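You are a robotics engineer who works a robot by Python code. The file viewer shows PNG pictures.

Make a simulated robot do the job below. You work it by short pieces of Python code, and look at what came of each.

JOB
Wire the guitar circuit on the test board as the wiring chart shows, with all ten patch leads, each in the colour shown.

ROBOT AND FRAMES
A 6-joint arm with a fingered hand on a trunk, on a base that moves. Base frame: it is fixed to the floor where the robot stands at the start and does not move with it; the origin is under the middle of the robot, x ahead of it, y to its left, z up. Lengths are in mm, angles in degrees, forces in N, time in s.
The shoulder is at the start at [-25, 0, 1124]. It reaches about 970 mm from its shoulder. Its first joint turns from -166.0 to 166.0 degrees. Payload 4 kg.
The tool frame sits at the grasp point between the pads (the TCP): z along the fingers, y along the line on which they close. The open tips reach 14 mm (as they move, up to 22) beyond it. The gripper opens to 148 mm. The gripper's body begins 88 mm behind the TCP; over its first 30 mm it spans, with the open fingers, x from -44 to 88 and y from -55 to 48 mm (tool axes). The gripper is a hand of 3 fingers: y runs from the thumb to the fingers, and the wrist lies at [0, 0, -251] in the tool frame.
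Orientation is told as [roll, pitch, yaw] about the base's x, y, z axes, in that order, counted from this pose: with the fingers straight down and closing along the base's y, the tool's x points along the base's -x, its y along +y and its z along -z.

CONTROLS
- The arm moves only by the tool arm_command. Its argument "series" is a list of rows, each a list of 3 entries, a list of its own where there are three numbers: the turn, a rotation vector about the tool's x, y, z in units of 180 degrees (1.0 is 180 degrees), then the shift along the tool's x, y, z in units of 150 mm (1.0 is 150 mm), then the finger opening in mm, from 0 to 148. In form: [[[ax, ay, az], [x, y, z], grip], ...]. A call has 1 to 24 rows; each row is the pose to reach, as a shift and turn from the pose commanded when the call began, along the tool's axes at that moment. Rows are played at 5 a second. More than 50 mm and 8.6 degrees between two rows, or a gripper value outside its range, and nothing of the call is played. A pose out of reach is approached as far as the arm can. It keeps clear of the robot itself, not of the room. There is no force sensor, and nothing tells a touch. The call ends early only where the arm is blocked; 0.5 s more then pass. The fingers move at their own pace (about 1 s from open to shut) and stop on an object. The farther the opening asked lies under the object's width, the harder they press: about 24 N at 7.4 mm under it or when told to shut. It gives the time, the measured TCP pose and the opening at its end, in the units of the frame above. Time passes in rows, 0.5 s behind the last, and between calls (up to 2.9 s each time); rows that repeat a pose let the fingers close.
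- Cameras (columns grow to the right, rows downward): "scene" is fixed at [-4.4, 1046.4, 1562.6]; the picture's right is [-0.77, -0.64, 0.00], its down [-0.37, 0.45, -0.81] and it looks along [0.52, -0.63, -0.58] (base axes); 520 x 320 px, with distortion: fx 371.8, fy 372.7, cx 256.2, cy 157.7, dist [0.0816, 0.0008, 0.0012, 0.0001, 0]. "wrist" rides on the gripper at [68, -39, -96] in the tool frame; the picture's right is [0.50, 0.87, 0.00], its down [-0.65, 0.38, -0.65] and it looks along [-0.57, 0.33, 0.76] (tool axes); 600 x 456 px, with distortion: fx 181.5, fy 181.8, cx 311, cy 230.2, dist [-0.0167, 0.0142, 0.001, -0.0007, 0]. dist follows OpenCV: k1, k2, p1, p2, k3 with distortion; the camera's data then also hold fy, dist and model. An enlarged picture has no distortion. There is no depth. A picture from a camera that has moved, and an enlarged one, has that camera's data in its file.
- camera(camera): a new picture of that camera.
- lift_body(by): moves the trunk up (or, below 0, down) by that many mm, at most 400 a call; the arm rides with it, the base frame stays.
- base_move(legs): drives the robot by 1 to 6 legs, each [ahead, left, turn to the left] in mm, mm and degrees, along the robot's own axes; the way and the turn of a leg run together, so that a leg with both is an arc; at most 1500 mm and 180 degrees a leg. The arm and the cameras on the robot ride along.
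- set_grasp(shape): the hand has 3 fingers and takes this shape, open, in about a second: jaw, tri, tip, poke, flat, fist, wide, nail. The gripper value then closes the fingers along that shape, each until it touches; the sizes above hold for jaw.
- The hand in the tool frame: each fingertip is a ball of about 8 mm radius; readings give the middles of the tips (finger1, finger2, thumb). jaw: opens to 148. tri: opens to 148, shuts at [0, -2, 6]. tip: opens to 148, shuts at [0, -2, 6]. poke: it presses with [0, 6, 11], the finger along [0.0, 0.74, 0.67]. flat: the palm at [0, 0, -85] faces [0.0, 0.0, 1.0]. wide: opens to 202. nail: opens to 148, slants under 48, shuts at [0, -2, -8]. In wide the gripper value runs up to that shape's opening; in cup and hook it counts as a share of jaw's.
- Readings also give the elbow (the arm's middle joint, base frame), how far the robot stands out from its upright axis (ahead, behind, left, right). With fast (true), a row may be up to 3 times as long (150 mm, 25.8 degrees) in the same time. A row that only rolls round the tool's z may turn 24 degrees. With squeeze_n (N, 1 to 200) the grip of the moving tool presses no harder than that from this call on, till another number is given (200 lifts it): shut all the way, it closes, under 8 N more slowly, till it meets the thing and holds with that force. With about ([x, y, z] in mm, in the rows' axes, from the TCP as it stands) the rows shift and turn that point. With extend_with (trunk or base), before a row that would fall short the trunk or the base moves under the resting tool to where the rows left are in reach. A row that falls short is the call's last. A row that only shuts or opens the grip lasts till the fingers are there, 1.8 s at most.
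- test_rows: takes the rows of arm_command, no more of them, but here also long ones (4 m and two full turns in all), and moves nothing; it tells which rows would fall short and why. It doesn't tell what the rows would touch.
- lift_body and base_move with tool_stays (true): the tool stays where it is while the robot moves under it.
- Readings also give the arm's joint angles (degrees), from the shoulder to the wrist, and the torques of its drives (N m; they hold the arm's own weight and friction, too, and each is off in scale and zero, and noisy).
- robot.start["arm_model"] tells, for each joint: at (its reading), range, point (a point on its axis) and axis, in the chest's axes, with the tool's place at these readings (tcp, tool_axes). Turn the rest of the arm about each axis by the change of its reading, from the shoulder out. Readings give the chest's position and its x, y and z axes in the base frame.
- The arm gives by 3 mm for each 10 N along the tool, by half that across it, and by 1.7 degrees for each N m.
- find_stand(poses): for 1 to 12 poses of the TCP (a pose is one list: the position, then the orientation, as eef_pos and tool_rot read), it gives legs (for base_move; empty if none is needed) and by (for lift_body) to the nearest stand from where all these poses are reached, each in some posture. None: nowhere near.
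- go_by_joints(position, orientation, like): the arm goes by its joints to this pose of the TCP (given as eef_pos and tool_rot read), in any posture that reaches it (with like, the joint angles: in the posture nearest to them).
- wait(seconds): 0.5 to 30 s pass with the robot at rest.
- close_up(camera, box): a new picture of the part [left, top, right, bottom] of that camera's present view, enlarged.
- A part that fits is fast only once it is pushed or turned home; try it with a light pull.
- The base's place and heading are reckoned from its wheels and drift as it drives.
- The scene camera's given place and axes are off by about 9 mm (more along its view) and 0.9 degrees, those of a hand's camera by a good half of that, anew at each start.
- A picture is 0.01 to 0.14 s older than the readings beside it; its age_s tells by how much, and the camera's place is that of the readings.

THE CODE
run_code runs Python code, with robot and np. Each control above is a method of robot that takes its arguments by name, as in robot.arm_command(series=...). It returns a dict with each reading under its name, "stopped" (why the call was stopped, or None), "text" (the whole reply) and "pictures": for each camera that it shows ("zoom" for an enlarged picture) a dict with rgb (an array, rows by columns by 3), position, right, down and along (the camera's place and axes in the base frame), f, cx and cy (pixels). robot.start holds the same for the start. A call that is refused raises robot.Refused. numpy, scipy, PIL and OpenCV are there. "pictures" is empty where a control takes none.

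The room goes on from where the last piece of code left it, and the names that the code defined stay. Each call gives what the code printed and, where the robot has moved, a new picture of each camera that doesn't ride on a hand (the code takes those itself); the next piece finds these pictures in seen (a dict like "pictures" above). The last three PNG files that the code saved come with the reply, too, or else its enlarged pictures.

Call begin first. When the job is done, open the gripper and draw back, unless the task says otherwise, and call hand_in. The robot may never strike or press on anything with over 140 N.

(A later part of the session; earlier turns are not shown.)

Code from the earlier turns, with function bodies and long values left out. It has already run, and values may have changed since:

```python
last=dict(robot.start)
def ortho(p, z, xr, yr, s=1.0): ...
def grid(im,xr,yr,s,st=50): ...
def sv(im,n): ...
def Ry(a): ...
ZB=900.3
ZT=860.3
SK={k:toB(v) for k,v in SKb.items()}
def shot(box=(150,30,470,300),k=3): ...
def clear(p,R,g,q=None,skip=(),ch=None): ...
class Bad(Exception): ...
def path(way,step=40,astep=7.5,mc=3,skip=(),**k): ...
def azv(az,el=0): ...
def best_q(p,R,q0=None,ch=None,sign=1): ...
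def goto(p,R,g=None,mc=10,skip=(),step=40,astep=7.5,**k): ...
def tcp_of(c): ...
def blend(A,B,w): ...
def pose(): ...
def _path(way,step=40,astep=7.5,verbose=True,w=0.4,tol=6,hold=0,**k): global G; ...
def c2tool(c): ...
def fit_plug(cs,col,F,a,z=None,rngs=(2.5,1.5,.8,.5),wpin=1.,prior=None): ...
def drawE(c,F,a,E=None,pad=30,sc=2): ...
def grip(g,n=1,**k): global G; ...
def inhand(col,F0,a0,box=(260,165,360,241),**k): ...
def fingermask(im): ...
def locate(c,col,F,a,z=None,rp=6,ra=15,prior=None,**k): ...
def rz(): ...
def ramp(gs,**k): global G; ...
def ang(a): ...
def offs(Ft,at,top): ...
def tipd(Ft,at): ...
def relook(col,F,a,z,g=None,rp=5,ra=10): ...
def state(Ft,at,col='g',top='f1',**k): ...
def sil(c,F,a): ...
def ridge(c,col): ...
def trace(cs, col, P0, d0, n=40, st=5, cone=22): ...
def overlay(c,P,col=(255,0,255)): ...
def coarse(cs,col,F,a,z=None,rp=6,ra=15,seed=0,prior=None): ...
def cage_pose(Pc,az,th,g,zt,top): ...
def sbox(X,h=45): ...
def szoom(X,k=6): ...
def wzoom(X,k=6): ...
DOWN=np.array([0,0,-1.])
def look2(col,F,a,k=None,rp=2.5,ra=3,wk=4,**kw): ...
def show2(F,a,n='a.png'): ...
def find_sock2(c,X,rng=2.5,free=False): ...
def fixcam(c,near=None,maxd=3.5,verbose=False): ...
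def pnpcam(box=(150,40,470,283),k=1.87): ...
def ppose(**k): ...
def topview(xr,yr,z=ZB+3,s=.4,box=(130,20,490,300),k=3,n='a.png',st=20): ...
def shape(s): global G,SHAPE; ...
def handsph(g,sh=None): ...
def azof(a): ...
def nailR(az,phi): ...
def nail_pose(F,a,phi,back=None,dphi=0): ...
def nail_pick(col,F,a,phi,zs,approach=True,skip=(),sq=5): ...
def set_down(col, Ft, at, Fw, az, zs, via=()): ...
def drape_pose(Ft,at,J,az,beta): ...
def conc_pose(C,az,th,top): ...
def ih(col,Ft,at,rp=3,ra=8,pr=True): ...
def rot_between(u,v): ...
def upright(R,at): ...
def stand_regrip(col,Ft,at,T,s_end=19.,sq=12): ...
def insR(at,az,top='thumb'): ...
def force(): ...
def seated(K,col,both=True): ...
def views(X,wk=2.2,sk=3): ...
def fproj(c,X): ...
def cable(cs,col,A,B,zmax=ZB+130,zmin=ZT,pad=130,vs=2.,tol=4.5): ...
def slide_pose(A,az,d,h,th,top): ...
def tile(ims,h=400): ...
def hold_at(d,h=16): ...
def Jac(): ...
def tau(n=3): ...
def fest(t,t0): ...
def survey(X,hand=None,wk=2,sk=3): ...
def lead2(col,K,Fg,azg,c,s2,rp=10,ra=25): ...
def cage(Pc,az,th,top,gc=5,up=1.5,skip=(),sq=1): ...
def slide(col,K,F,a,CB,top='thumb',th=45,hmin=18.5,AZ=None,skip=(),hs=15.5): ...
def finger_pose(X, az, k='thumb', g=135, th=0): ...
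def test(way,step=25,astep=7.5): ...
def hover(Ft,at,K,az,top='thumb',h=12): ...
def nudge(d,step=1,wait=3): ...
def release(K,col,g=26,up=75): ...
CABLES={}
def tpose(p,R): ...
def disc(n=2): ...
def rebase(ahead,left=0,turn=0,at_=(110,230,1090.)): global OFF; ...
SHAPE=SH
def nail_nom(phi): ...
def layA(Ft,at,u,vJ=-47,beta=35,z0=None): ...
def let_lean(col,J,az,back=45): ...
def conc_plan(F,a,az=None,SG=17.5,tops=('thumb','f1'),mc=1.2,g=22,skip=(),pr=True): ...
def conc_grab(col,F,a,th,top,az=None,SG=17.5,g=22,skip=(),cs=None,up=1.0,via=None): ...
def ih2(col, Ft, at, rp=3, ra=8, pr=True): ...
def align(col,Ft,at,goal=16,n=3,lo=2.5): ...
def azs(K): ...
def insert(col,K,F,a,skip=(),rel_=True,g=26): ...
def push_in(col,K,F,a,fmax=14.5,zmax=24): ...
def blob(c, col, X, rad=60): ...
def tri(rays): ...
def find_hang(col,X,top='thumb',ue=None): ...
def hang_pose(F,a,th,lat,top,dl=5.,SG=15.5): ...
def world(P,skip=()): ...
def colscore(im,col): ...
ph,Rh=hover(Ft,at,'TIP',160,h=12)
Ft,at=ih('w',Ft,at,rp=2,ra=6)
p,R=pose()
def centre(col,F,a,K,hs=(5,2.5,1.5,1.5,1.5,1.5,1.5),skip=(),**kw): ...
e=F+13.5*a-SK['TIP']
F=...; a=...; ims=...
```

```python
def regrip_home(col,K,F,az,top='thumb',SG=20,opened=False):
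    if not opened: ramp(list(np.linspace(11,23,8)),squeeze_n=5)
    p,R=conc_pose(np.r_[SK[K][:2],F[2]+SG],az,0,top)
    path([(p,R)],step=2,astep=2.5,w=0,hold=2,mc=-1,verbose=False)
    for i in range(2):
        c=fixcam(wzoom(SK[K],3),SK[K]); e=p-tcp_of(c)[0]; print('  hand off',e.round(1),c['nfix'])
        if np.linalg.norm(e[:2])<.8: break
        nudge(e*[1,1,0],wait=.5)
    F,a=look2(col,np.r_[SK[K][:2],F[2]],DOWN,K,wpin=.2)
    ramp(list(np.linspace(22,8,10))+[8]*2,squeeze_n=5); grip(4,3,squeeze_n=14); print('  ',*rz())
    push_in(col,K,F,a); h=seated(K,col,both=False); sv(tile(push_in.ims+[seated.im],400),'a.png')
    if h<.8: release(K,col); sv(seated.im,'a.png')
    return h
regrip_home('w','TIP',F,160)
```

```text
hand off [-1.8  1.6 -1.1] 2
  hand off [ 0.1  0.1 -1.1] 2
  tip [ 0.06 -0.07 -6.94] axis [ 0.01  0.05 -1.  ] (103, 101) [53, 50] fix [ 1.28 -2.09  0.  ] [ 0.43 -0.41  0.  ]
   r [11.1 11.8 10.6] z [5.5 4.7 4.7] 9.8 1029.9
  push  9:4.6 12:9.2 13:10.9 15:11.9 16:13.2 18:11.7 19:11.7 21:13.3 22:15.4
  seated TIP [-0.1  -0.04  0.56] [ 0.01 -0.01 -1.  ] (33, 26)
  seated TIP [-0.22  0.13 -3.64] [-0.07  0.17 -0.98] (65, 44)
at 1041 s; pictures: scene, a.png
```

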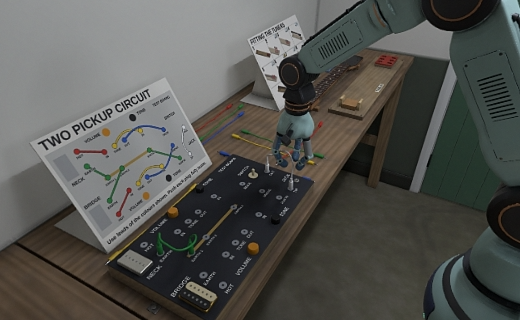

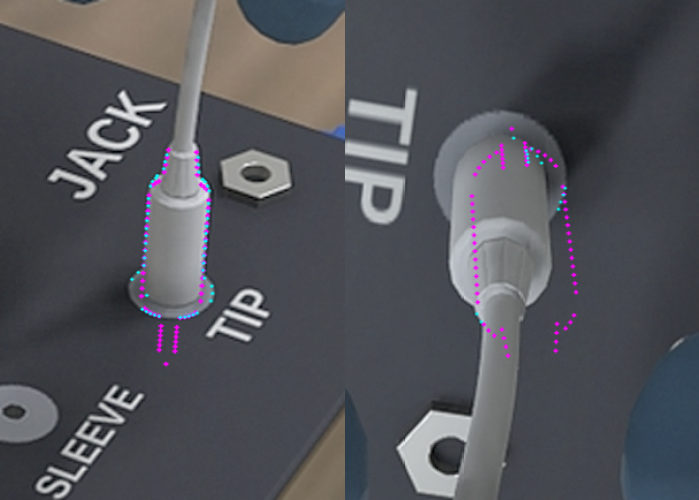

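```python
p,R=pose(); path([(p+[0,0,70],R)],verbose=False)
c,s2=survey([90,30,ZB+40],hand=[70,30,1160],wk=2,sk=3)
WTH=112; seated('TIP','w',both=False); i1=seated.im; seated('SWO','w',both=False); i2=seated.im; WTH=62
sv(tile([i1,i2,c['rgb'],s2['rgb']],420),'a.png')
cR=shot((110,0,510,330),2.4)
sv(grid(ortho(cR,ZT+3,(-20,460),(-420,80),.6),(-20,460),(-420,80),.6,50),'b.png')
```

```text
seated TIP [-0.03 -0.02  0.29] [ 0.01 -0.   -1.  ] (32, 31)
  seated SWO [0.03 0.01 0.22] [ 0.01 -0.02 -1.  ] (30, 27)
at 1045 s; pictures: scene, a.png, b.png
```

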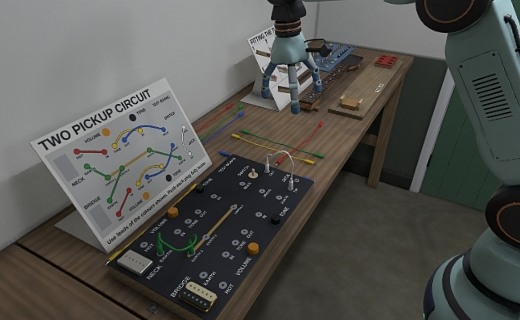

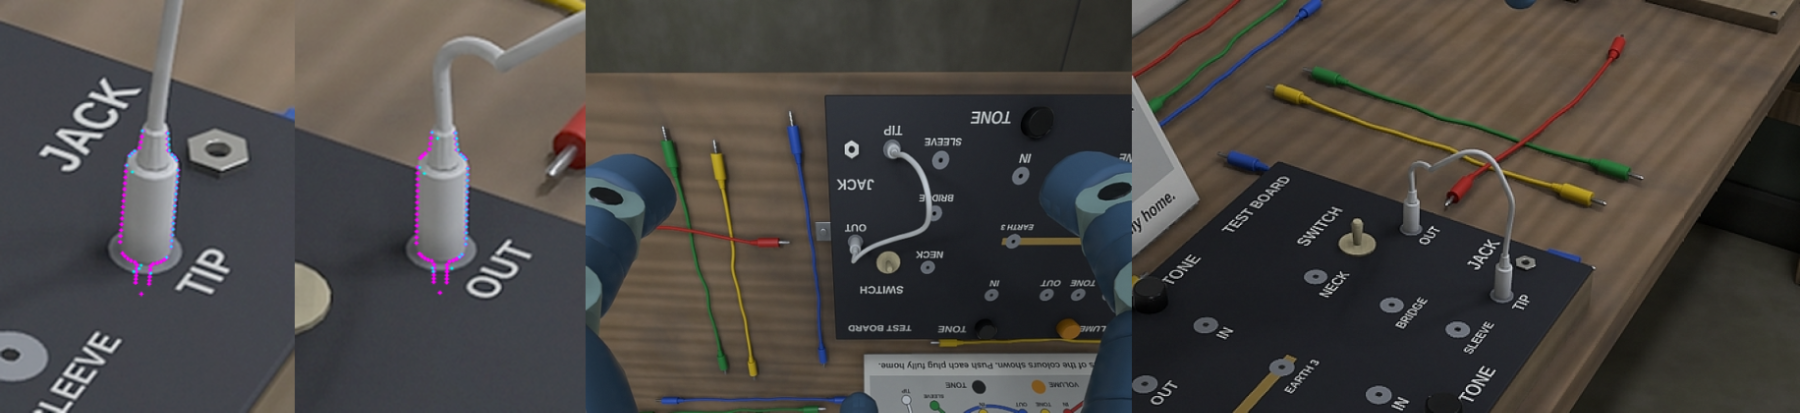

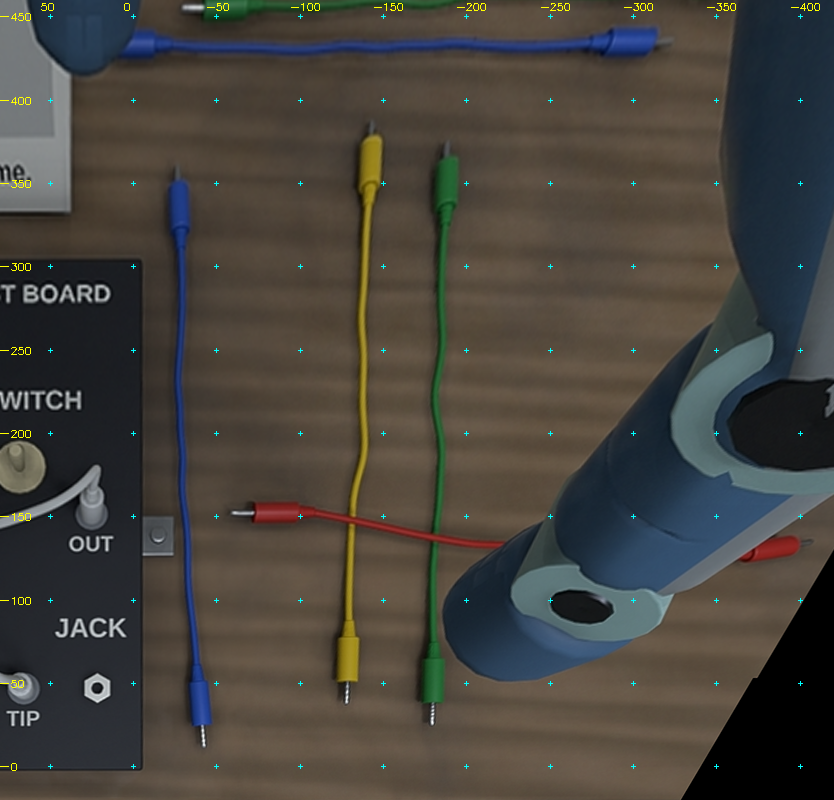

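```python
CABLES['W']=cable([c,s2],'w',SK['SWO']+[0,0,42],SK['TIP']+[0,0,42]); print(CABLES['W'][::4].round().astype(int).tolist())
rebase(50,at_=(110,230,1110.))
def look_flat(col,Fg,azg,zs=ZT,hand=None,rp=5,ra=10):
    X=np.array([Fg[0],Fg[1],zs+6.]); M=X-azv(azg)*13
    c,s2=survey(M,hand=[M[0]-20,M[1],max(zs+135,1010)] if hand is None else hand,wk=2.5,sk=4)
    F,a=locate(c,col,X,azv(azg),z=zs+6,rp=rp,ra=ra); print('  lies',F.round(1),round(azof(a),1),fit_plug.info)
    sv(drawE(c,F,a,fit_plug.E[0],pad=150,sc=1),'a.png')
    global SHAPE
    SH=SHAPE;SHAPE='nail'
    for phi in range(0,360,60):
        p,R=nail_pose(F,a,phi); q=best_q(p,R); print('  ',phi,None if q is None else q.round(),[x for x in clear(p,R,30,q) if 'bench' not in x[1]][:2])
    SHAPE=SH
    return F,a
F,a=look_flat('r',[151,-70],90,hand=[130,-100,1060])
```

```text
[[139, 26, 943], [136, 25, 961], [124, 37, 972], [113, 51, 981], [104, 64, 993], [95, 79, 1003], [82, 82, 1017], [65, 79, 1026], [50, 74, 1016], [44, 68, 998], [41, 63, 979], [43, 62, 960]]
  before [ 0.26 -2.47  1.15  0.02 -0.08 -0.05 18.  ]
  stopped None [26.2, 374.0, 8.7]
  after [ 0.49 -1.51  0.58  0.06 -0.14  0.01 18.  ]
  after [ 0.28 -2.47  0.57  0.06 -0.13 -0.05 18.  ]
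  chest [-421.1   148.58 1125.9 ] [ 0.27 -2.49  0.57  0.06 -0.13 -0.05 18.  ]
  lies [152.4 -69.9 866.3] 91.4 (64, 33)
   0 [ 22.  45.   0.  82.   4.  46. -27.] [(19.3, 'board', 6), (32.5, 'pSWO', 34)]
   60 [ 22.  44.   0.  84.   4.  45. -87.] [(21.0, 'board', 6), (44.9, 'pSWO', 6)]
   120 [  22.   45.    0.   81.    4.   46. -147.] [(19.3, 'board', 16), (55.5, 'pSWO', 16)]
   180 [ 22.  44.   0.  84.   4.  45. 153.] [(21.0, 'board', 16), (44.9, 'pSWO', 16)]
   240 [22. 45.  0. 81.  4. 46. 93.] [(19.3, 'board', 26), (55.5, 'pSWO', 26)]
   300 [22. 44.  0. 84.  4. 45. 33.] [(21.0, 'board', 26), (44.9, 'pSWO', 26)]
at 1052 s; pictures: scene, a.png
```

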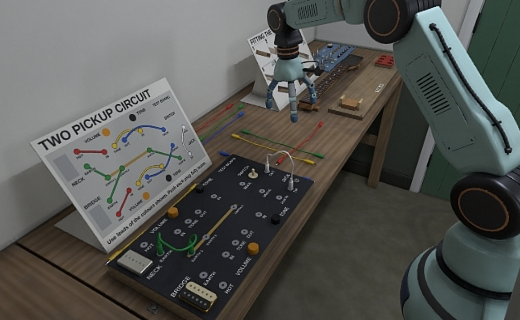

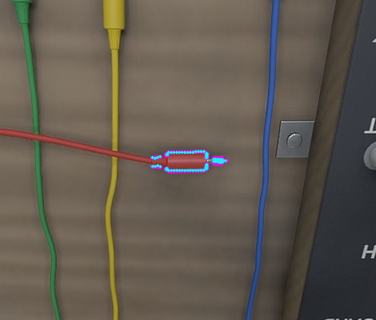

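```python
_world1=world
def world(P,skip=()):
    D=_world1(P,skip)
    if 'cables' not in skip:
        for k,C in CABLES.items():
            if 'c'+k not in skip: D['c'+k]=np.sqrt(((P[:,None]-C[None])**2).sum(-1).min(1))-2
    return D
def nail_pick(col,F,a,phi,zs,approach=True,skip=(),sq=5):
    a=np.array([a[0],a[1],0]);a/=np.linalg.norm(a);F=np.array([F[0],F[1],zs+6])
    if SHAPE!='nail': shape('nail')
    p,R=nail_pose(F,a,phi)
    if approach:
        grip(30,1); goto(p+[0,0,max(45,pose()[0][2]-p[2]-25)],R,30,verbose=False,skip=skip); path([(p+[0,0,45],R)],verbose=False,skip=skip)
    path([(p+[0,0,16],R,30)],hold=2,w=.6,step=15,verbose=False,skip=skip)
    c=fixcam(wzoom(F-a*8,5),F); F2,a2=locate(c,col,F,a,z=zs+6,rp=3,ra=5); print('  refit',F2-F,round(azof(a2)-azof(a),1),fit_plug.info)
    if fit_plug.info[1]<20: sv(drawE(c,F2,a2,fit_plug.E[0]),'a.png'); raise Bad('poor fit')
    F,a=F2,a2;a[2]=0;a/=np.linalg.norm(a);F[2]=zs+6;p,R=nail_pose(F,a,phi); p=p+(pose()[0]-tcp_of(c)[0])*[.7,.7,0]
    _path([(p+[0,0,6],R,30)],hold=1,w=0);t0_=last['joint torques']
    for dz in (3,1,-.5,-2,-3):
        _path([(p+[0,0,dz],R)],w=0); t=last['joint torques']; dt=t[1]-t0_[1]+t[3]-t0_[3]
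        if dt>3.0: break
    print('  down',dz,round(dt,1)); box=(255,168,365,252)
    ims=[shot(box,3.6)['rgb']]
    grip(0,1,squeeze_n=sq); ims.append(shot(box,3.6)['rgb'])
    _path([(p+[0,0,22],R)],w=0,step=6,hold=2); print('  held',*rz()); ims.append(shot(box,3.6)['rgb']); nail_pick.ims=ims
    sv(np.hstack(ims),'a.png')
    if last['finger_gap']<10: raise Bad('missed')
    return nail_nom(phi)
Ft,at=nail_pick('r',F,a,60,ZT)
p0,R=pose(); T15=Ry(-15)
way=[(p0+[0,-15,60],R),(np.array([145,-190,1050.]),R),(np.array([150,-190,1195.]),T15@R)]
way+=[(np.array([150+78*t,-190+130*t,1195+35*t]),T15@nailR(azof(a)-(azof(a)+90)*t,60)) for t in (.25,.5,.75,1)]
way+=[(np.array([228,225,1230.]),T15@nailR(-90,60))]
path(way,step=14,hold=4); print(rz())
sv(tile(nail_pick.ims[1:]+[szoom(np.array([228,220,1040.]),2)['rgb']],400),'a.png')
```

```text
refit [0.86 1.59 0.22] -0.7 (45, 40)
  down -3 5.6
  held r [13.7 16.5 16.6] z [-9.4 -8.9 -9. ] 17.4 1064.5
at [ 228.71  224.19 1230.49] gap 6.2 q [-10.  21.   0.  60.  -3.  76. 129.] clr (34.0, 'bench', 10)
('r', array([10.3,  9.3, 12.3]), 'z', array([-7.8, -7.9, -7.8]), 6.2, 1082.4)
at 1083 s; pictures: scene, a.png
```

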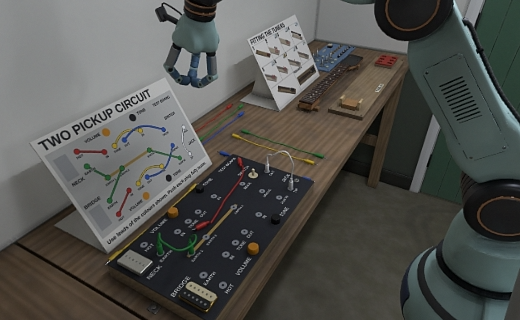

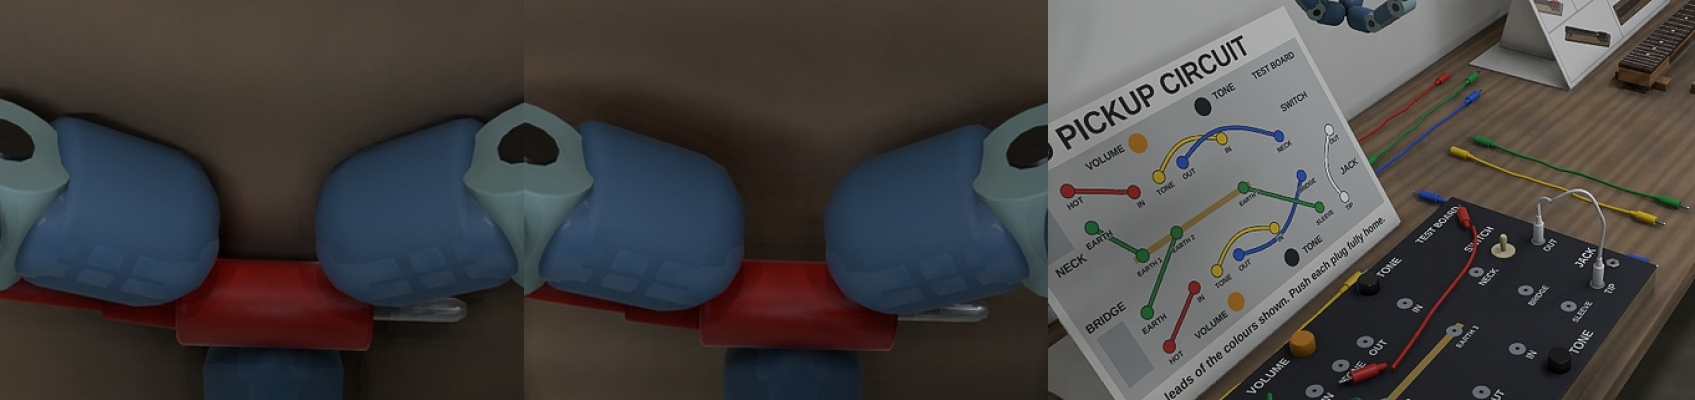

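```python
c,s2=survey([200,150,ZB],hand=[170,150,1120],wk=1.5,sk=2.5)
sv(grid(ortho(c,ZB+4,(0,320),(-30,420),.5),(0,320),(-30,420),.5,50),'b.png')
sv(tile([szoom(np.array([163,65,915.]),6)['rgb'],s2['rgb']],400),'a.png')
```

```text
at 1092 s; pictures: scene, b.png, a.png
```

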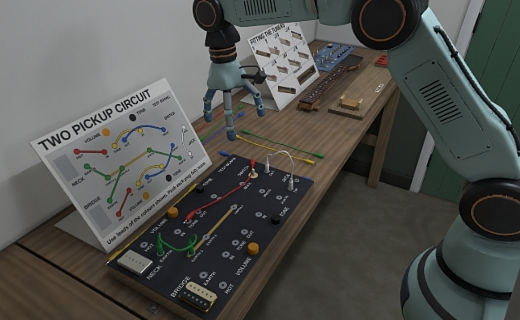

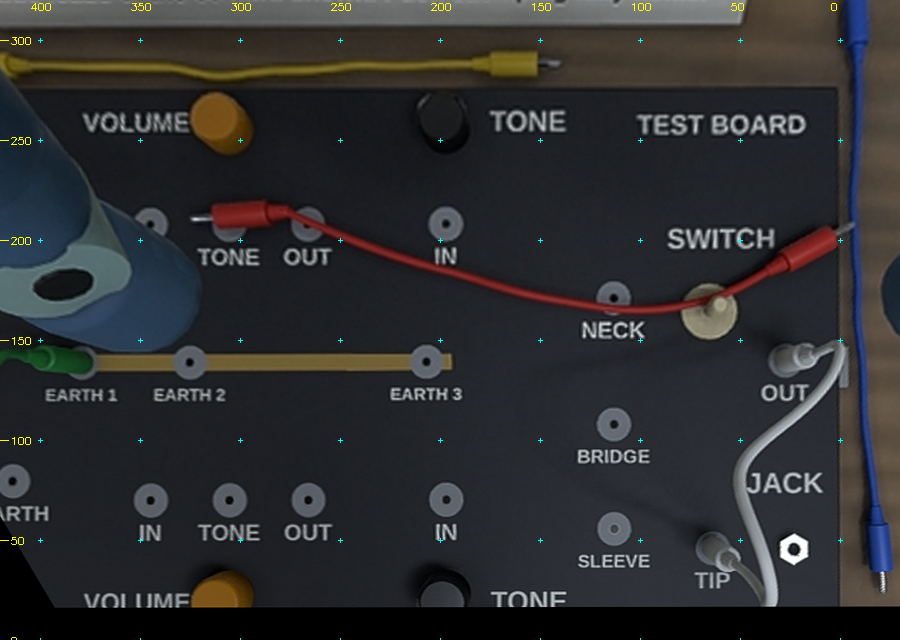

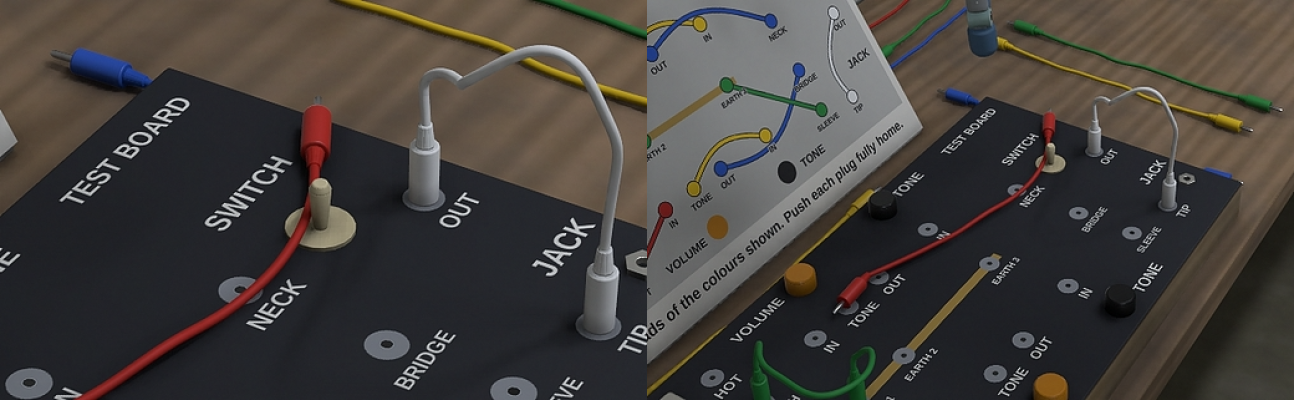

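```python
F,a=look_flat('r',[202,4],-60,zs=ZB,hand=[200,-10,1090])
```

```text
lies [201.    6.1 906.3] -61.1 (65, 58)
   0 [ 12.  41.   0.  81.   2.  50. 137.] [(0.0, 'board', 10), (1.4, 'pSWO', 14)]
   60 [11. 42.  0. 79.  2. 51. 78.] [(0.0, 'board', 0), (17.4, 'swbase', 22)]
   120 [12. 41.  0. 81.  2. 50. 17.] [(0.0, 'board', 0), (1.4, 'pSWO', 24)]
   180 [ 11.  42.   0.  79.   2.  51. -42.] [(0.0, 'board', 0), (7.7, 'cW', 35)]
   240 [  12.   41.    0.   81.    2.   50. -103.] [(0.0, 'board', 0), (1.4, 'pSWO', 4)]
   300 [  11.   42.    0.   79.    2.   51. -162.] [(0.0, 'board', 0), (17.4, 'swbase', 12)]
at 1093 s; pictures: scene, a.png
```

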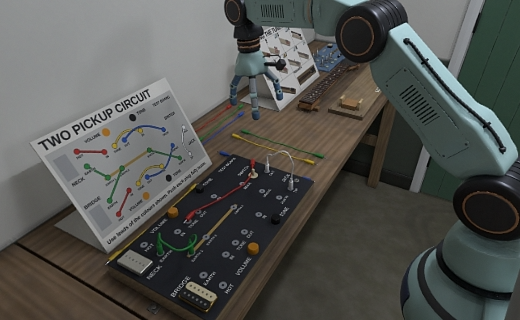

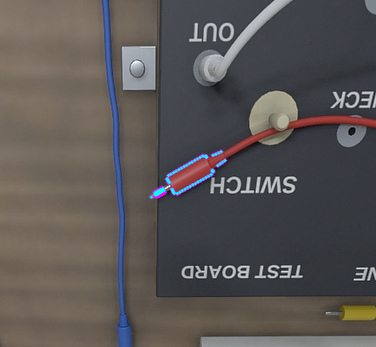

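```python
Ft,at=nail_pick('r',F,a,60,ZB)
def to_drape(Ft,at,u,vJ=-41,beta=32,via=()):
    way=list(via)+[drape_pose(Ft,at,[u,vJ,ZB+14],-90,0)]+[drape_pose(Ft,at,[u,vJ,ZB+14-11*t],-90,beta*t) for t in (.33,.66,1)]
    path(way,step=10,astep=5,hold=1)
    if last['finger_gap']<10: raise Bad('lost')
to_drape(Ft,at,226,via=[drape_pose(Ft,at,[228,20,ZB+25],-85,0)])
F,a=let_lean('r',[226,-41,ZB],-90)
```

```text
refit [-1.03 -0.55 -1.07] -0.2 (44, 39)
  down -2 4.5
  held r [14.  15.9 14.7] z [-9.4 -9.6 -9.9] 16.3 1109.4
at [230.28 -55.66 889.27] gap 16.1 q [27. 67.  0. 38. 31. 86. 84.] clr (19.0, 'board', 20)
  F [218.8  -59.57 866.47] az -70 tilt 89 tip z 6.0 (97, 82) [63, 34]
at 1119 s; pictures: scene, a.png
```

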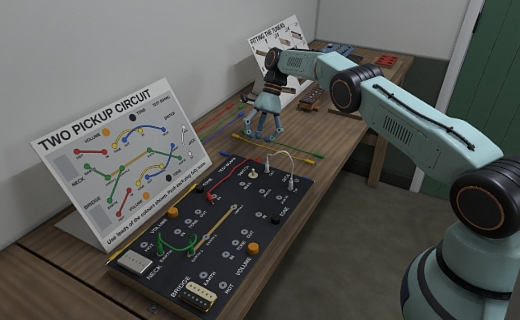

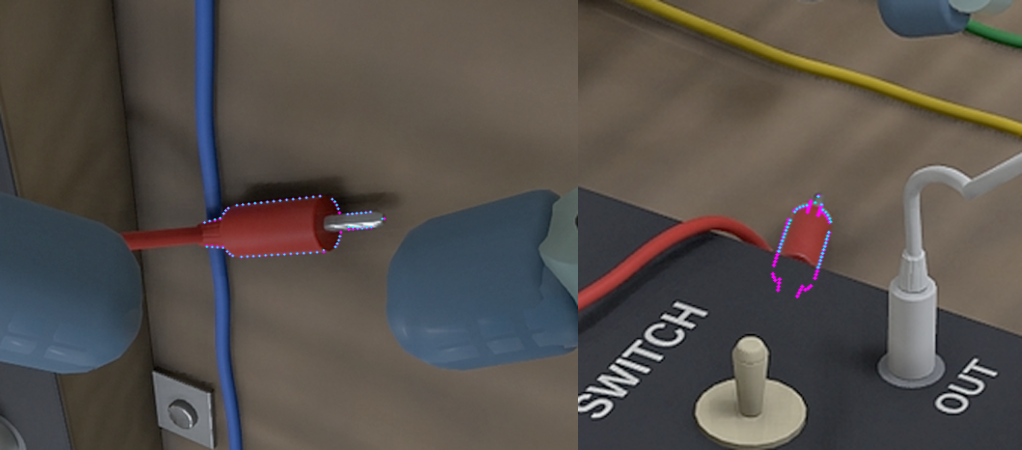

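```python
p,R=pose(); path([(p+[-20,0,90],R)],verbose=False)
BACK=11
F,a=look_flat('r',F[:2],-70,zs=ZT,hand=[200,-70,1040])
```

```text
lies [219.1 -60.8 866.3] -70.5 (65, 49)
   0 [ 17.  50.   0.  70.   3.  53. 141.] [(2.3, 'board', 16), (29.5, 'pSWO', 16)]
   60 [17. 51.  0. 67.  3. 54. 81.] [(-15.3, 'board', 25), (63.1, 'swbase', 26)]
   120 [17. 50.  0. 70.  3. 53. 21.] [(2.3, 'board', 26), (29.5, 'pSWO', 26)]
   180 [ 17.  51.   0.  67.   3.  54. -39.] [(-15.3, 'board', 5), (4.3, 'cW', 35)]
   240 [ 17.  50.   0.  70.   3.  53. -99.] [(2.3, 'board', 6), (29.5, 'pSWO', 6)]
   300 [  17.   51.    0.   67.    3.   54. -159.] [(-15.3, 'board', 15), (63.1, 'swbase', 16)]
at 1128 s; pictures: scene, a.png
```

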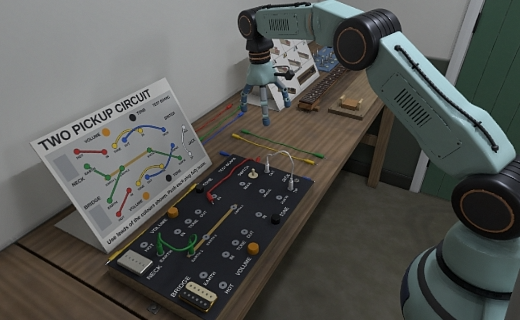

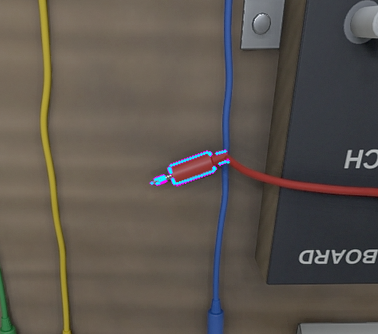

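```python
BACK=10
Ft,at=nail_pick('r',F,a,240,ZT,skip=('board',)); i0=nail_pick.ims[-1]
BACK=13
to_drape(Ft,at,228,vJ=-27,beta=38,via=[drape_pose(Ft,at,[215,-35,ZB+15],-80,0),drape_pose(Ft,at,[228,15,ZB+14],-90,0)])
i1=szoom(np.array([228,80,900.]),3)['rgb']
F,a=let_lean('r',[228,-27,ZB],-90)
sv(tile([i0,i1],400),'b.png')
```

```text
refit [-1.38  1.43 -0.07] -0.1 (41, 27)
  down -3 2.6
  held r [13.5 15.  15. ] z [-9.6 -8.9 -8.9] 15.4 1139.8
at [223.72 -41.54 886.06] gap 15.3 q [ 28.  68.   0.  38.  36.  89. -98.] clr (9.5, 'board', 0)
  F [240.76 -60.33 866.24] az -110 tilt 85 tip z 4.7 (96, 49) [39, 57]
at 1150 s; pictures: scene, a.png, b.png
```

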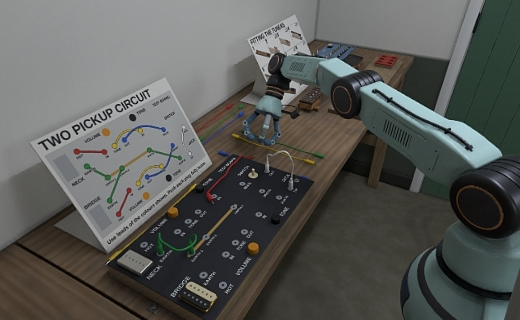

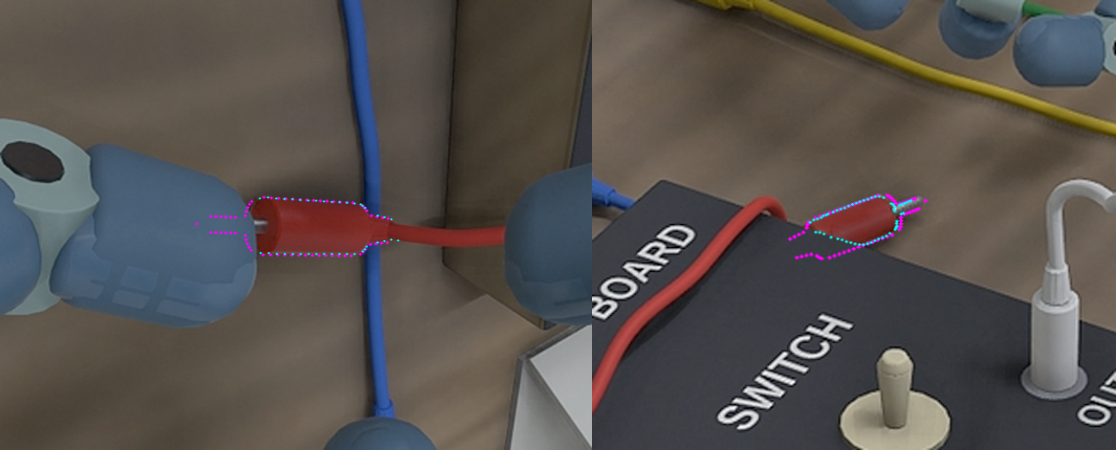

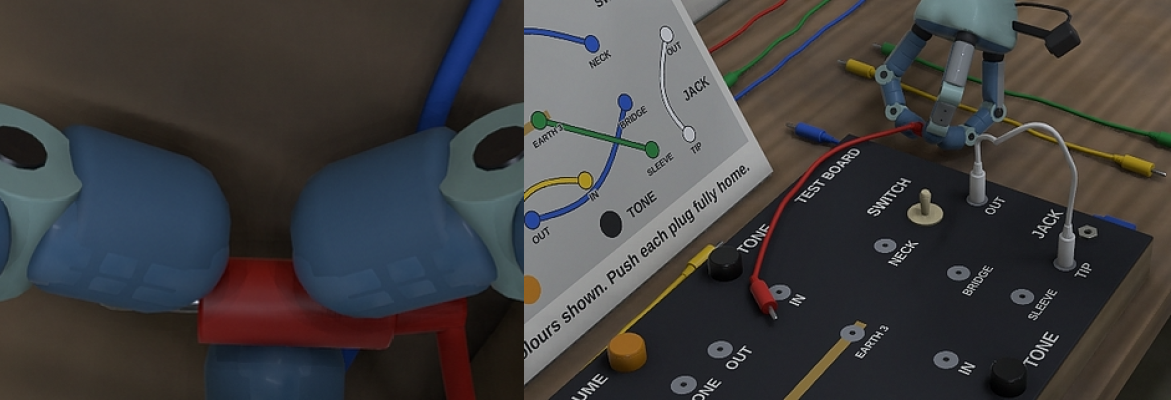

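```python
FA,aA=F.copy(),a.copy()
p,R=pose(); path([(p+[-20,0,110],R)],verbose=False)
c,s2=survey([220,90,ZB],hand=[190,90,1110],wk=1.5,sk=2.5)
sv(grid(ortho(c,ZB+4,(120,320),(-90,300),.4),(120,320),(-90,300),.4,20),'b.png')
FB,aB=locate([c,s2],'r',np.array([200,215,ZB+6]),azv(135),z=ZB+6,rp=10,ra=25); print(FB,azof(aB),fit_plug.info)
CB=cable([c,s2],'r',FB-aB*34,FA-aA*34); print(len(CB)*5,CB[::4].round().astype(int).tolist())
sv(overlay(s2,CB),'a.png')
```

```text
[200.38 220.53 906.47] 145.86388829668897 (130, 118)
235 [[229, 200, 906], [231, 180, 906], [231, 160, 907], [231, 141, 908], [231, 121, 908], [232, 101, 908], [237, 82, 912], [237, 62, 912], [238, 42, 912], [241, 23, 908], [245, 4, 904], [250, -12, 893]]
at 1154 s; pictures: scene, b.png, a.png
```

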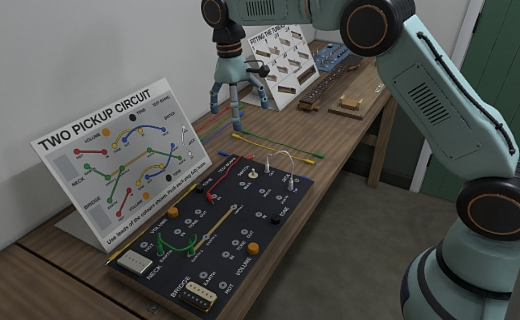

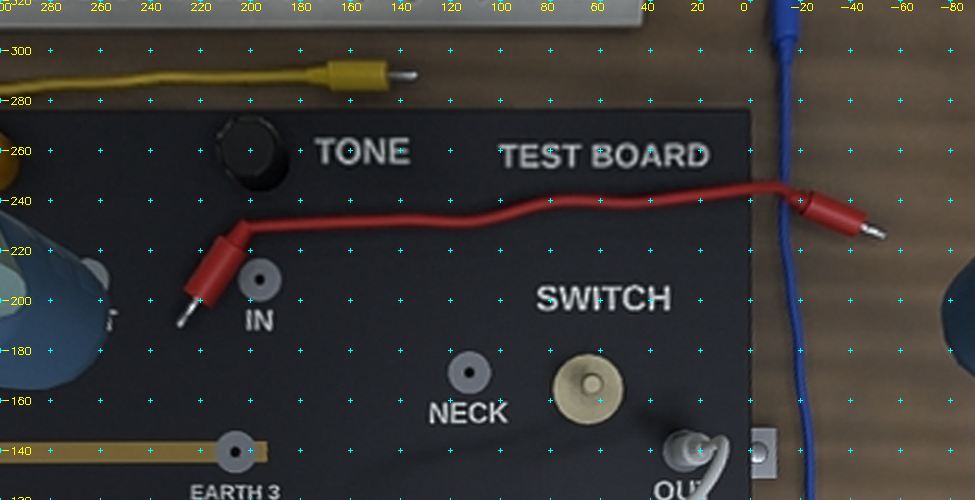

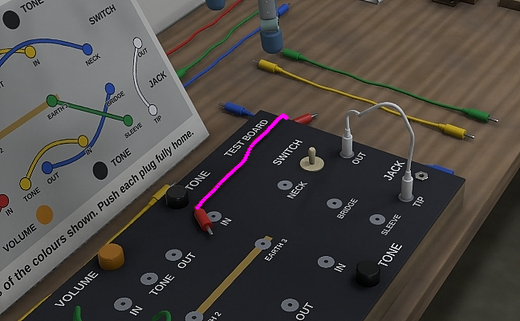

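```python
SH=SHAPE;SHAPE='nail'
for phi in range(0,360,60):
    p,R=nail_pose(FB,aB,phi); q=best_q(p,R); print('  ',phi,None if q is None else q.round(),[x for x in clear(p,R,30,q,skip=('board','bench'))][:2])
SHAPE=SH
def best_phi(F,a,zs,qpref=0,skip=()):
    global SHAPE
    SH=SHAPE;SHAPE='nail';out=[]
    for phi in range(0,360,60):
        p,R=nail_pose(F,a,phi); q=best_q(p,R)
        if q is None: continue
        cl=clear(p,R,30,q,skip=(('board','bench') if zs>ZB-1 else ('bench',))+tuple(skip))[0]; out.append((min(cl[0],8)*30-abs(q[6]-qpref),phi,cl,q[6].round()))
    SHAPE=SH; o=max(out); print('  phi',o[1:]); return o[1]
phi=best_phi(FB,aB,ZB)
Ft,at=nail_pick('r',FB,aB,phi,ZB)
p,R=pose(); path([(p+[0,0,-16],R)],mc=0,verbose=False); p,R=pose(); ims=[]
for i in range(4):
    ims.append(szoom(np.array([243,-25,885.]),6)['rgb'][70:250,150:370])
    if i<3: path([(p+[0,7*(i+1),0],R)],step=2,w=0,hold=1,mc=0,verbose=False)
sv(tile(ims,360),'a.png')
```

```text
0 [ -8.  43.   0.  78.  -1.  52. -48.] [(-4.6, 'tN', 13), (51.2, 'vN', 4)]
   60 [  -7.   42.    0.   79.   -1.   51. -109.] [(17.2, 'tN', 22), (32.3, 'vN', 16)]
   120 [  -8.   43.    0.   78.   -1.   52. -168.] [(-4.6, 'tN', 23), (51.2, 'vN', 14)]
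   180 [ -7.  42.   0.  79.  -1.  51. 131.] [(17.2, 'tN', 2), (32.3, 'vN', 26)]
   240 [-8. 43.  0. 78. -1. 52. 72.] [(-4.6, 'tN', 3), (51.2, 'vN', 24)]
   300 [-7. 42.  0. 79. -1. 51. 11.] [(17.2, 'tN', 12), (32.3, 'vN', 6)]
  phi (300, (17.2, 'tN', 12), np.float64(11.0))
  refit [ 0.06 -0.15 -0.03] 0.2 (60, 49)
  down -3 4.3
  held r [15.8 12.8 14.4] z [ -7.9 -10.   -8.7] 14.2 1167.7
at 1172 s; pictures: scene, a.png
```

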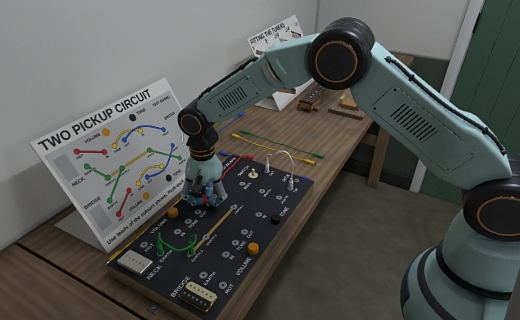

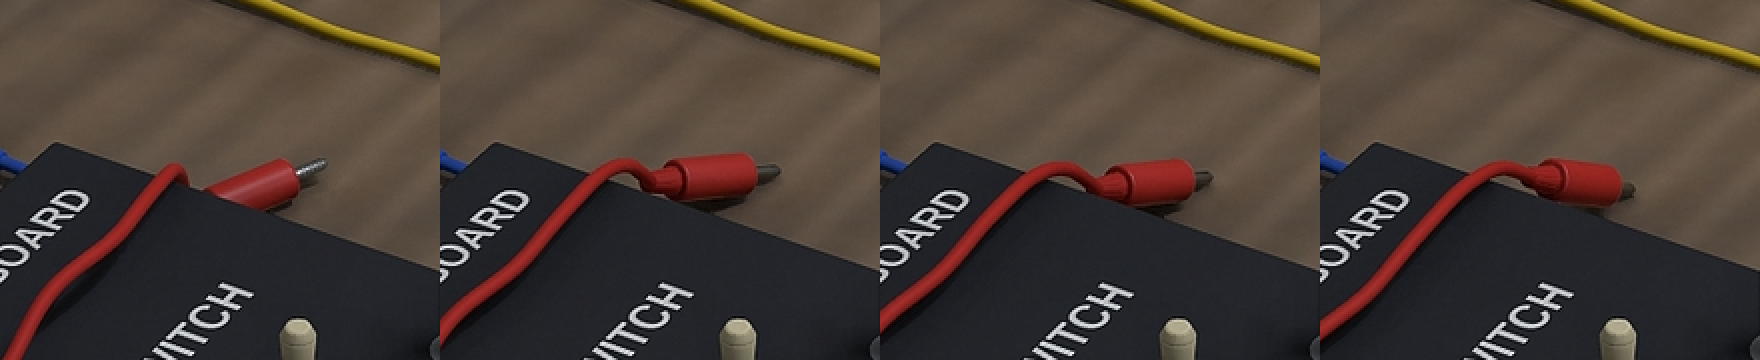

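```python
tipprior=lambda F_,a_:[((F_+13.5*a_)[2]-ZT-1.3)/.3]
def lean_s(col,F,a,rp=6,ra=15):
    s=fixcam(szoom(F+[-20,25,25],6),F); F,a=locate(s,col,F,a,rp=rp,ra=ra,prior=tipprior); lean_s.s=s
    print('  lean F',F.round(1),'az',round(azof(a)),'tilt',round(np.degrees(np.arccos(-a[2]))),'joint',(F-36*a).round(),fit_plug.info); return F,a
def put_down(zs,g=34):
    p,R=pose(); p[2]=zs+2; _path([(p,R)],w=0,step=3,hold=1); ramp(np.linspace(14,g,10),squeeze_n=5); path([(p+[0,0,25],R),(p+[0,0,110],R)],step=12,mc=-3,verbose=False)
FA,aA=lean_s('r',np.array([235,-42,869.]),azv(-110,-35))
put_down(ZB)
FA,aA=lean_s('r',FA,aA,rp=3,ra=8)
def look_lean(col,F,a,hand=None):
    c,_=survey(F,hand=[F[0]-25,F[1]-15,1040] if hand is None else hand,wk=3.5,sk=6); c=wzoom(F-a*13,4); s=fixcam(szoom(F+[-20,25,25],6),F)
    F,a=locate([c,s],col,F,a,rp=3,ra=8,prior=lambda F_,a_:[((F_+13.5*a_)[2]-ZT-1.3)/1.]); let_lean.c=c; let_lean.s=s
    print('  F',F.round(1),'az',round(azof(a)),'tilt',round(np.degrees(np.arccos(-a[2]))),'joint',(F-36*a).round(),'tip z',round((F+13.5*a)[2]-ZT,1),fit_plug.info)
    sv(tile([drawE(c,F,a,fit_plug.E[0],pad=130),drawE(s,F,a,fit_plug.E[1],pad=100)],420),'a.png'); return F,a
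FA,aA=look_lean('r',FA,aA)
for az in (azof(aA),-90):
    try: print(conc_plan(FA,aA,az=az,SG=15.5,tops=('thumb','f1','f2'),g=20,mc=.5)[:2])
    except Exception as e: print(e)
```

```text
lean F [238.6 -52.5 868.8] az -98 tilt 58 joint [243. -22. 888.] (52, 43)
  lean F [238.9 -49.2 869.5] az -81 tilt 54 joint [234. -20. 891.] (52, 27)
  F [239.1 -50.6 868.5] az -102 tilt 59 joint [246. -21. 887.] tip z 1.2 (118, 78)
   thumb th 5.0 mis 54 (1.1, 'board', 4) [ 13.  52.   0.  62.  -4.  59. -90.]
   f1 th 5.0 mis 54 (1.1, 'board', 14) [ 13.  52.   0.  61.  -4.  59. 150.]
   f2 th 5.0 mis 54 (1.1, 'board', 24) [13. 52.  0. 61. -4. 59. 30.]
('f2', np.float64(5.0))
   thumb th 14.0 mis 44 (0.7, 'board', 5) [ 10.  50.   0.  66. -15.  54. -92.]
   f1 th 14.0 mis 44 (0.7, 'board', 15) [ 10.  50.   0.  66. -15.  54. 148.]
   f2 th 14.0 mis 44 (0.7, 'board', 25) [ 10.  50.   0.  66. -15.  54.  28.]
('f2', np.float64(14.0))
at 1181 s; pictures: scene, a.png
```

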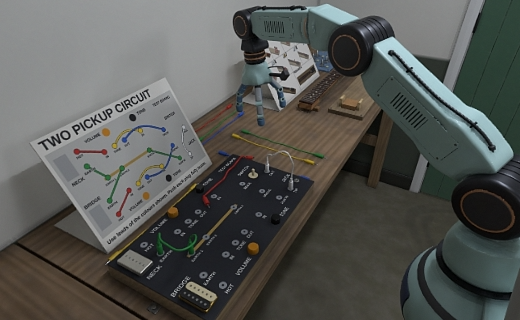

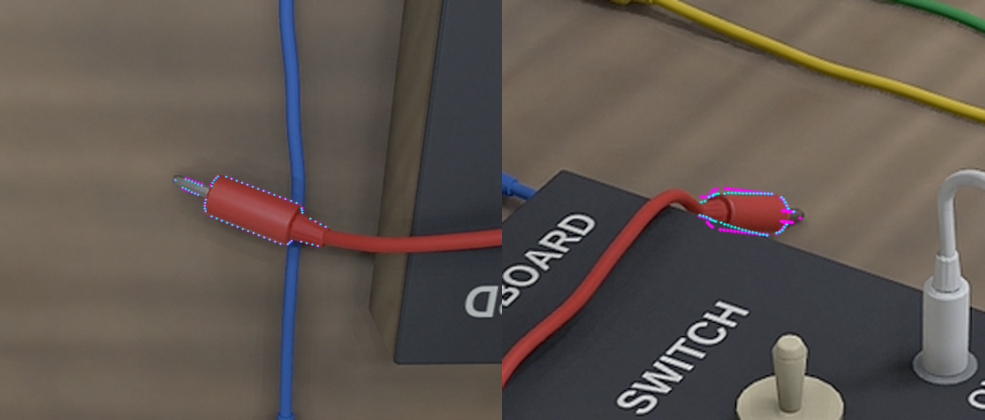

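```python
Ft,at=conc_grab('r',FA,aA,12,'thumb',az=-93,SG=15.5,g=21)
```

```text
refit [-0.2  1.2  1.2] [-0.04 -0.04  0.08] (103, 55) [56, 47]
   [  1.8 -10.3  19. ] [ 0.13 -0.8   0.58] ang 54.3 s [-19.6 -23.9  -7.7] d [13.4 10.4 12.2] (36, 33) gap 14.2
at 1189 s; pictures: scene, a.png
```

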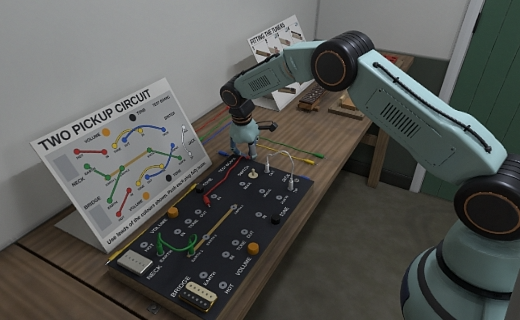

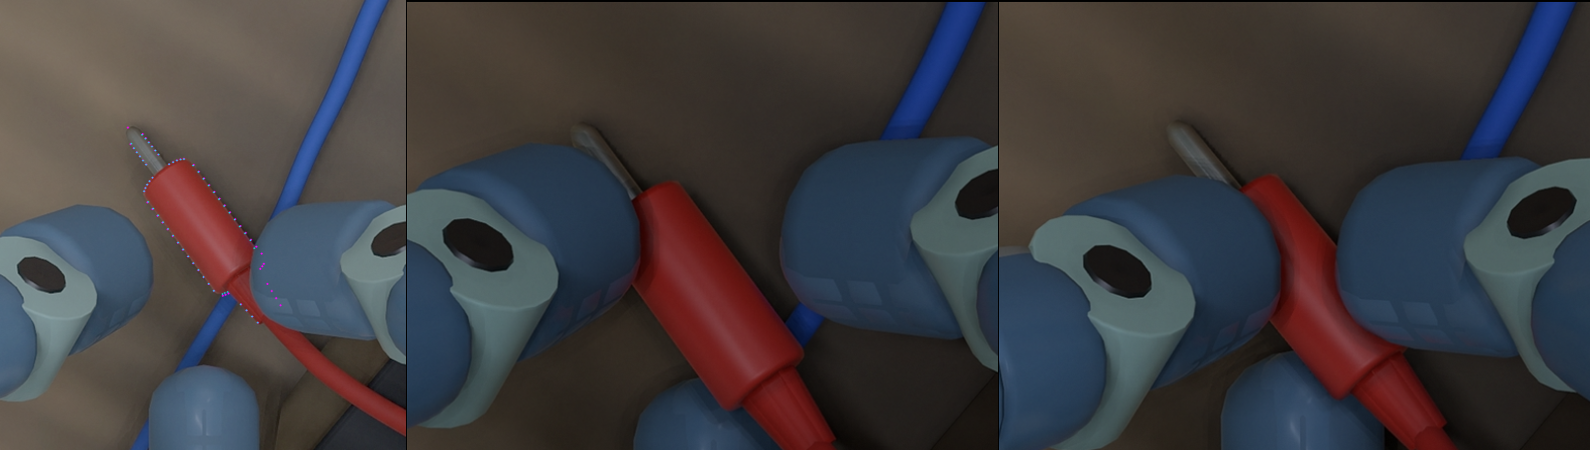

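```python
def depth(Ft,at):
    # how far the plug's axis lies inside each side of the fingertip triangle (mm)
    t=np.array(last['fingertips']); out=[]
    for i,j,k in ((0,1,2),(1,2,0),(2,0,1)):
        n=np.cross(t[j]-t[i],at); n/=np.linalg.norm(n); n*=np.sign((t[k]-t[i])@n); out.append(round(float((Ft-t[i])@n),1))
    return out
def ih3(col,Ft,at,rp=2,ra=8):
    Ft,at=ih(col,Ft,at,rp=rp,ra=ra,pr=False); t=np.array(last['fingertips'])
    print('  ',Ft.round(1),at.round(2),'ang',ang(at),'s',((t-Ft)@at).round(1),'d',tipd(Ft,at),'in',depth(Ft,at),fit_plug.info,'gap',last['finger_gap']); return Ft,at
Ft,at=ih3('r',Ft,at); p,R=pose(); ims=[]
for z in (4,9):
    path([(p+[0,0,z],R)],step=2.5,w=0,hold=1,mc=-2,verbose=False); Ft,at=ih3('r',Ft,at); ims.append(ih.c['rgb'])
sv(tile(ims,400),'a.png')
```

```text
[  1.8 -10.3  19.1] [ 0.13 -0.8   0.59] ang 54.1 s [-19.6 -23.9  -7.8] d [13.4 10.4 12.3] in [-1.3, 8.6, 9.3] (36, 33) gap 14.2
   [ 0.8 -9.5 21. ] [ 0.1  -0.74  0.66] ang 48.7 s [-20.6 -24.5  -9.4] d [12.5 11.4 13.4] in [-1.4, 9.0, 9.9] (32, 30) gap 13.1
   [ 0.4 -9.5 21.4] [ 0.04 -0.68  0.73] ang 43.1 s [-20.8 -23.2 -12.1] d [12.4 12.6 12.8] in [-0.2, 8.5, 9.5] (34, 29) gap 13.0
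at 1191 s; pictures: scene, a.png
```

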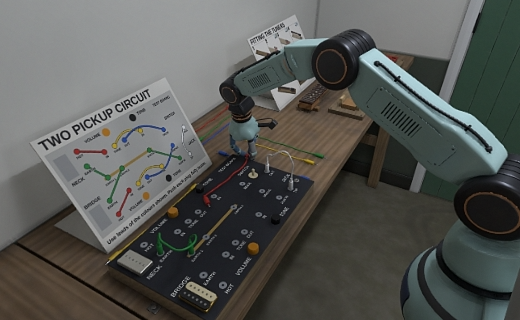

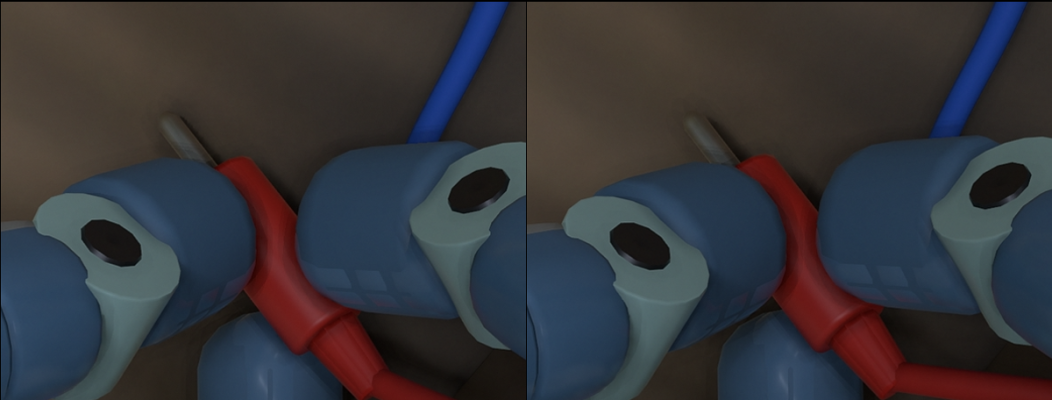

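```python
ims=[]
for z in (14,19,26):
    path([(p+[0,-z*.1,z],R)],step=2.5,w=0,hold=1,mc=-2,verbose=False); Ft,at=ih3('r',Ft,at); ims.append(ih.c['rgb']); pp,RR=pose(); print('     tip z',(pp+RR@(Ft+13.5*at))[2]-ZT)
sv(tile(ims,400),'a.png')
```

```text
[ 0.2 -9.3 21.3] [ 0.08 -0.73  0.68] ang 47.2 s [-21.1 -23.4 -11. ] d [13.1 11.6 13.7] in [-1.5, 8.8, 10.6] (32, 30) gap 13.9
     tip z 10.806340819815205
   [ 0.2 -8.5 22. ] [ 0.08 -0.69  0.72] ang 44.2 s [-21.1 -23.2 -10. ] d [13.3 11.3 14.4] in [-1.0, 8.7, 10.7] (30, 28) gap 12.3
     tip z 14.322485637239879
   [-0.3 -8.3 21.8] [ 0.07 -0.72  0.69] ang 46.1 s [-20.9 -23.7  -9.1] d [13.5 10.5 14.8] in [-1.5, 8.5, 11.3] (28, 27) gap 12.8
     tip z 21.84622869019836
at 1195 s; pictures: scene, a.png
```

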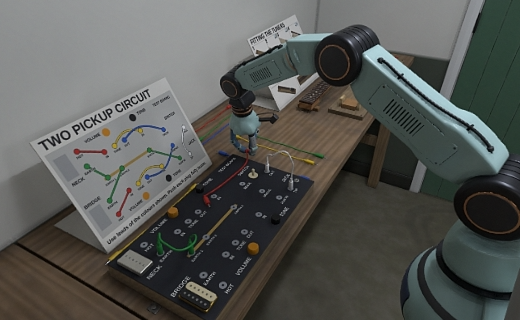

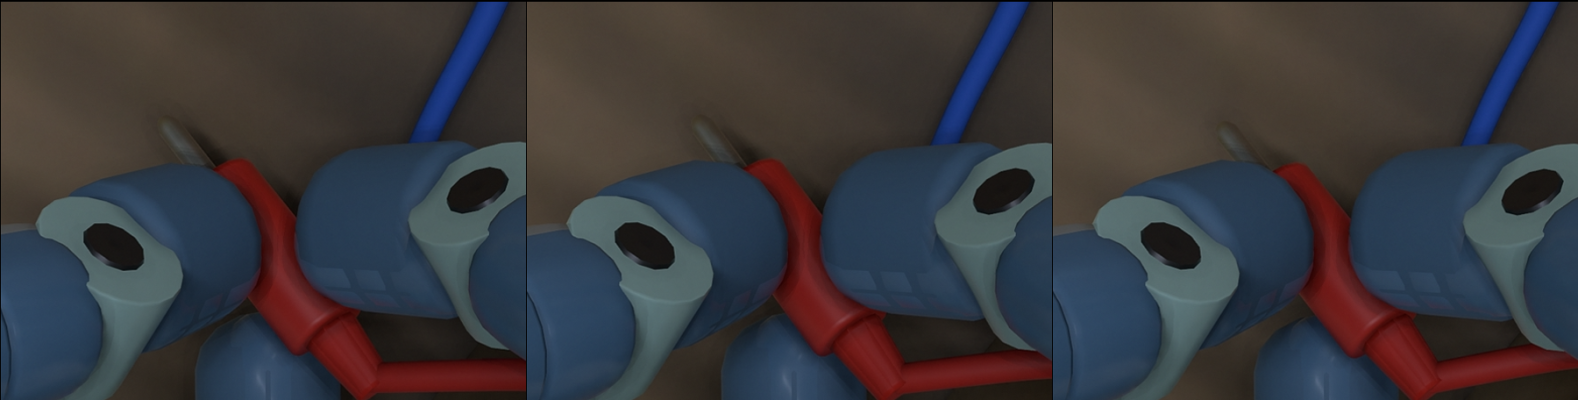

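```python
p0,R0_=pose(); ph,Rh=hover(Ft,at,'NVI',-95,h=14); print(best_q(ph,Rh),clear(ph-[0,0,21],Rh,14)[:3])
way=[(p0+[0,0,40],R0_)]+[(np.array([225-10*t,-40+330*t,950+70*np.sin(np.pi*min(t*1.1,.8))]),blend((p0,R0_),(ph,Rh),t)[1]) for t in np.linspace(0,1,7)[1:]]+[(ph+[0,0,20],Rh),(ph,Rh)]
path(way,step=18,astep=6,hold=2,w=.6)
Ft,at=ih3('r',Ft,at); p,R=pose(); F,a=look2('r',p+R@Ft,R@at,'NVI',rp=3,ra=6)
sv(tile([szoom(np.array([200,290,930.]),3)['rgb'],drawE(look2.c,F,a,look2.E[0],pad=90),drawE(look2.s,F,a,look2.E[1],pad=50)],420),'a.png')
```

```text
[  -2.73   39.55    0.     89.63   62.2    52.43 -127.93] [(4.1, 'board', 20), (24.9, 'vN', 23), (44.1, 'bench', 20)]
at [206.93 338.55 948.82] gap 14.1 q [  -3.   39.    0.   90.   63.   52. -129.] clr (26.6, 'board', 1)
   [  9.1 -11.2  10.4] [-0.05 -0.44  0.89] ang 26.5 s [-10.9 -12.   -5.3] d [11.7 24.9  9.7] in [11.6, 8.8, -5.8] (22, 11) gap 14.1
  tip [-1.95  0.72 14.64] axis [ 0.02  0.11 -0.99] (68, 40) [29, 39] fix [-1.39 -2.06  0.  ] [ 0.38 -0.3   0.  ]
at 1202 s; pictures: scene, a.png
```

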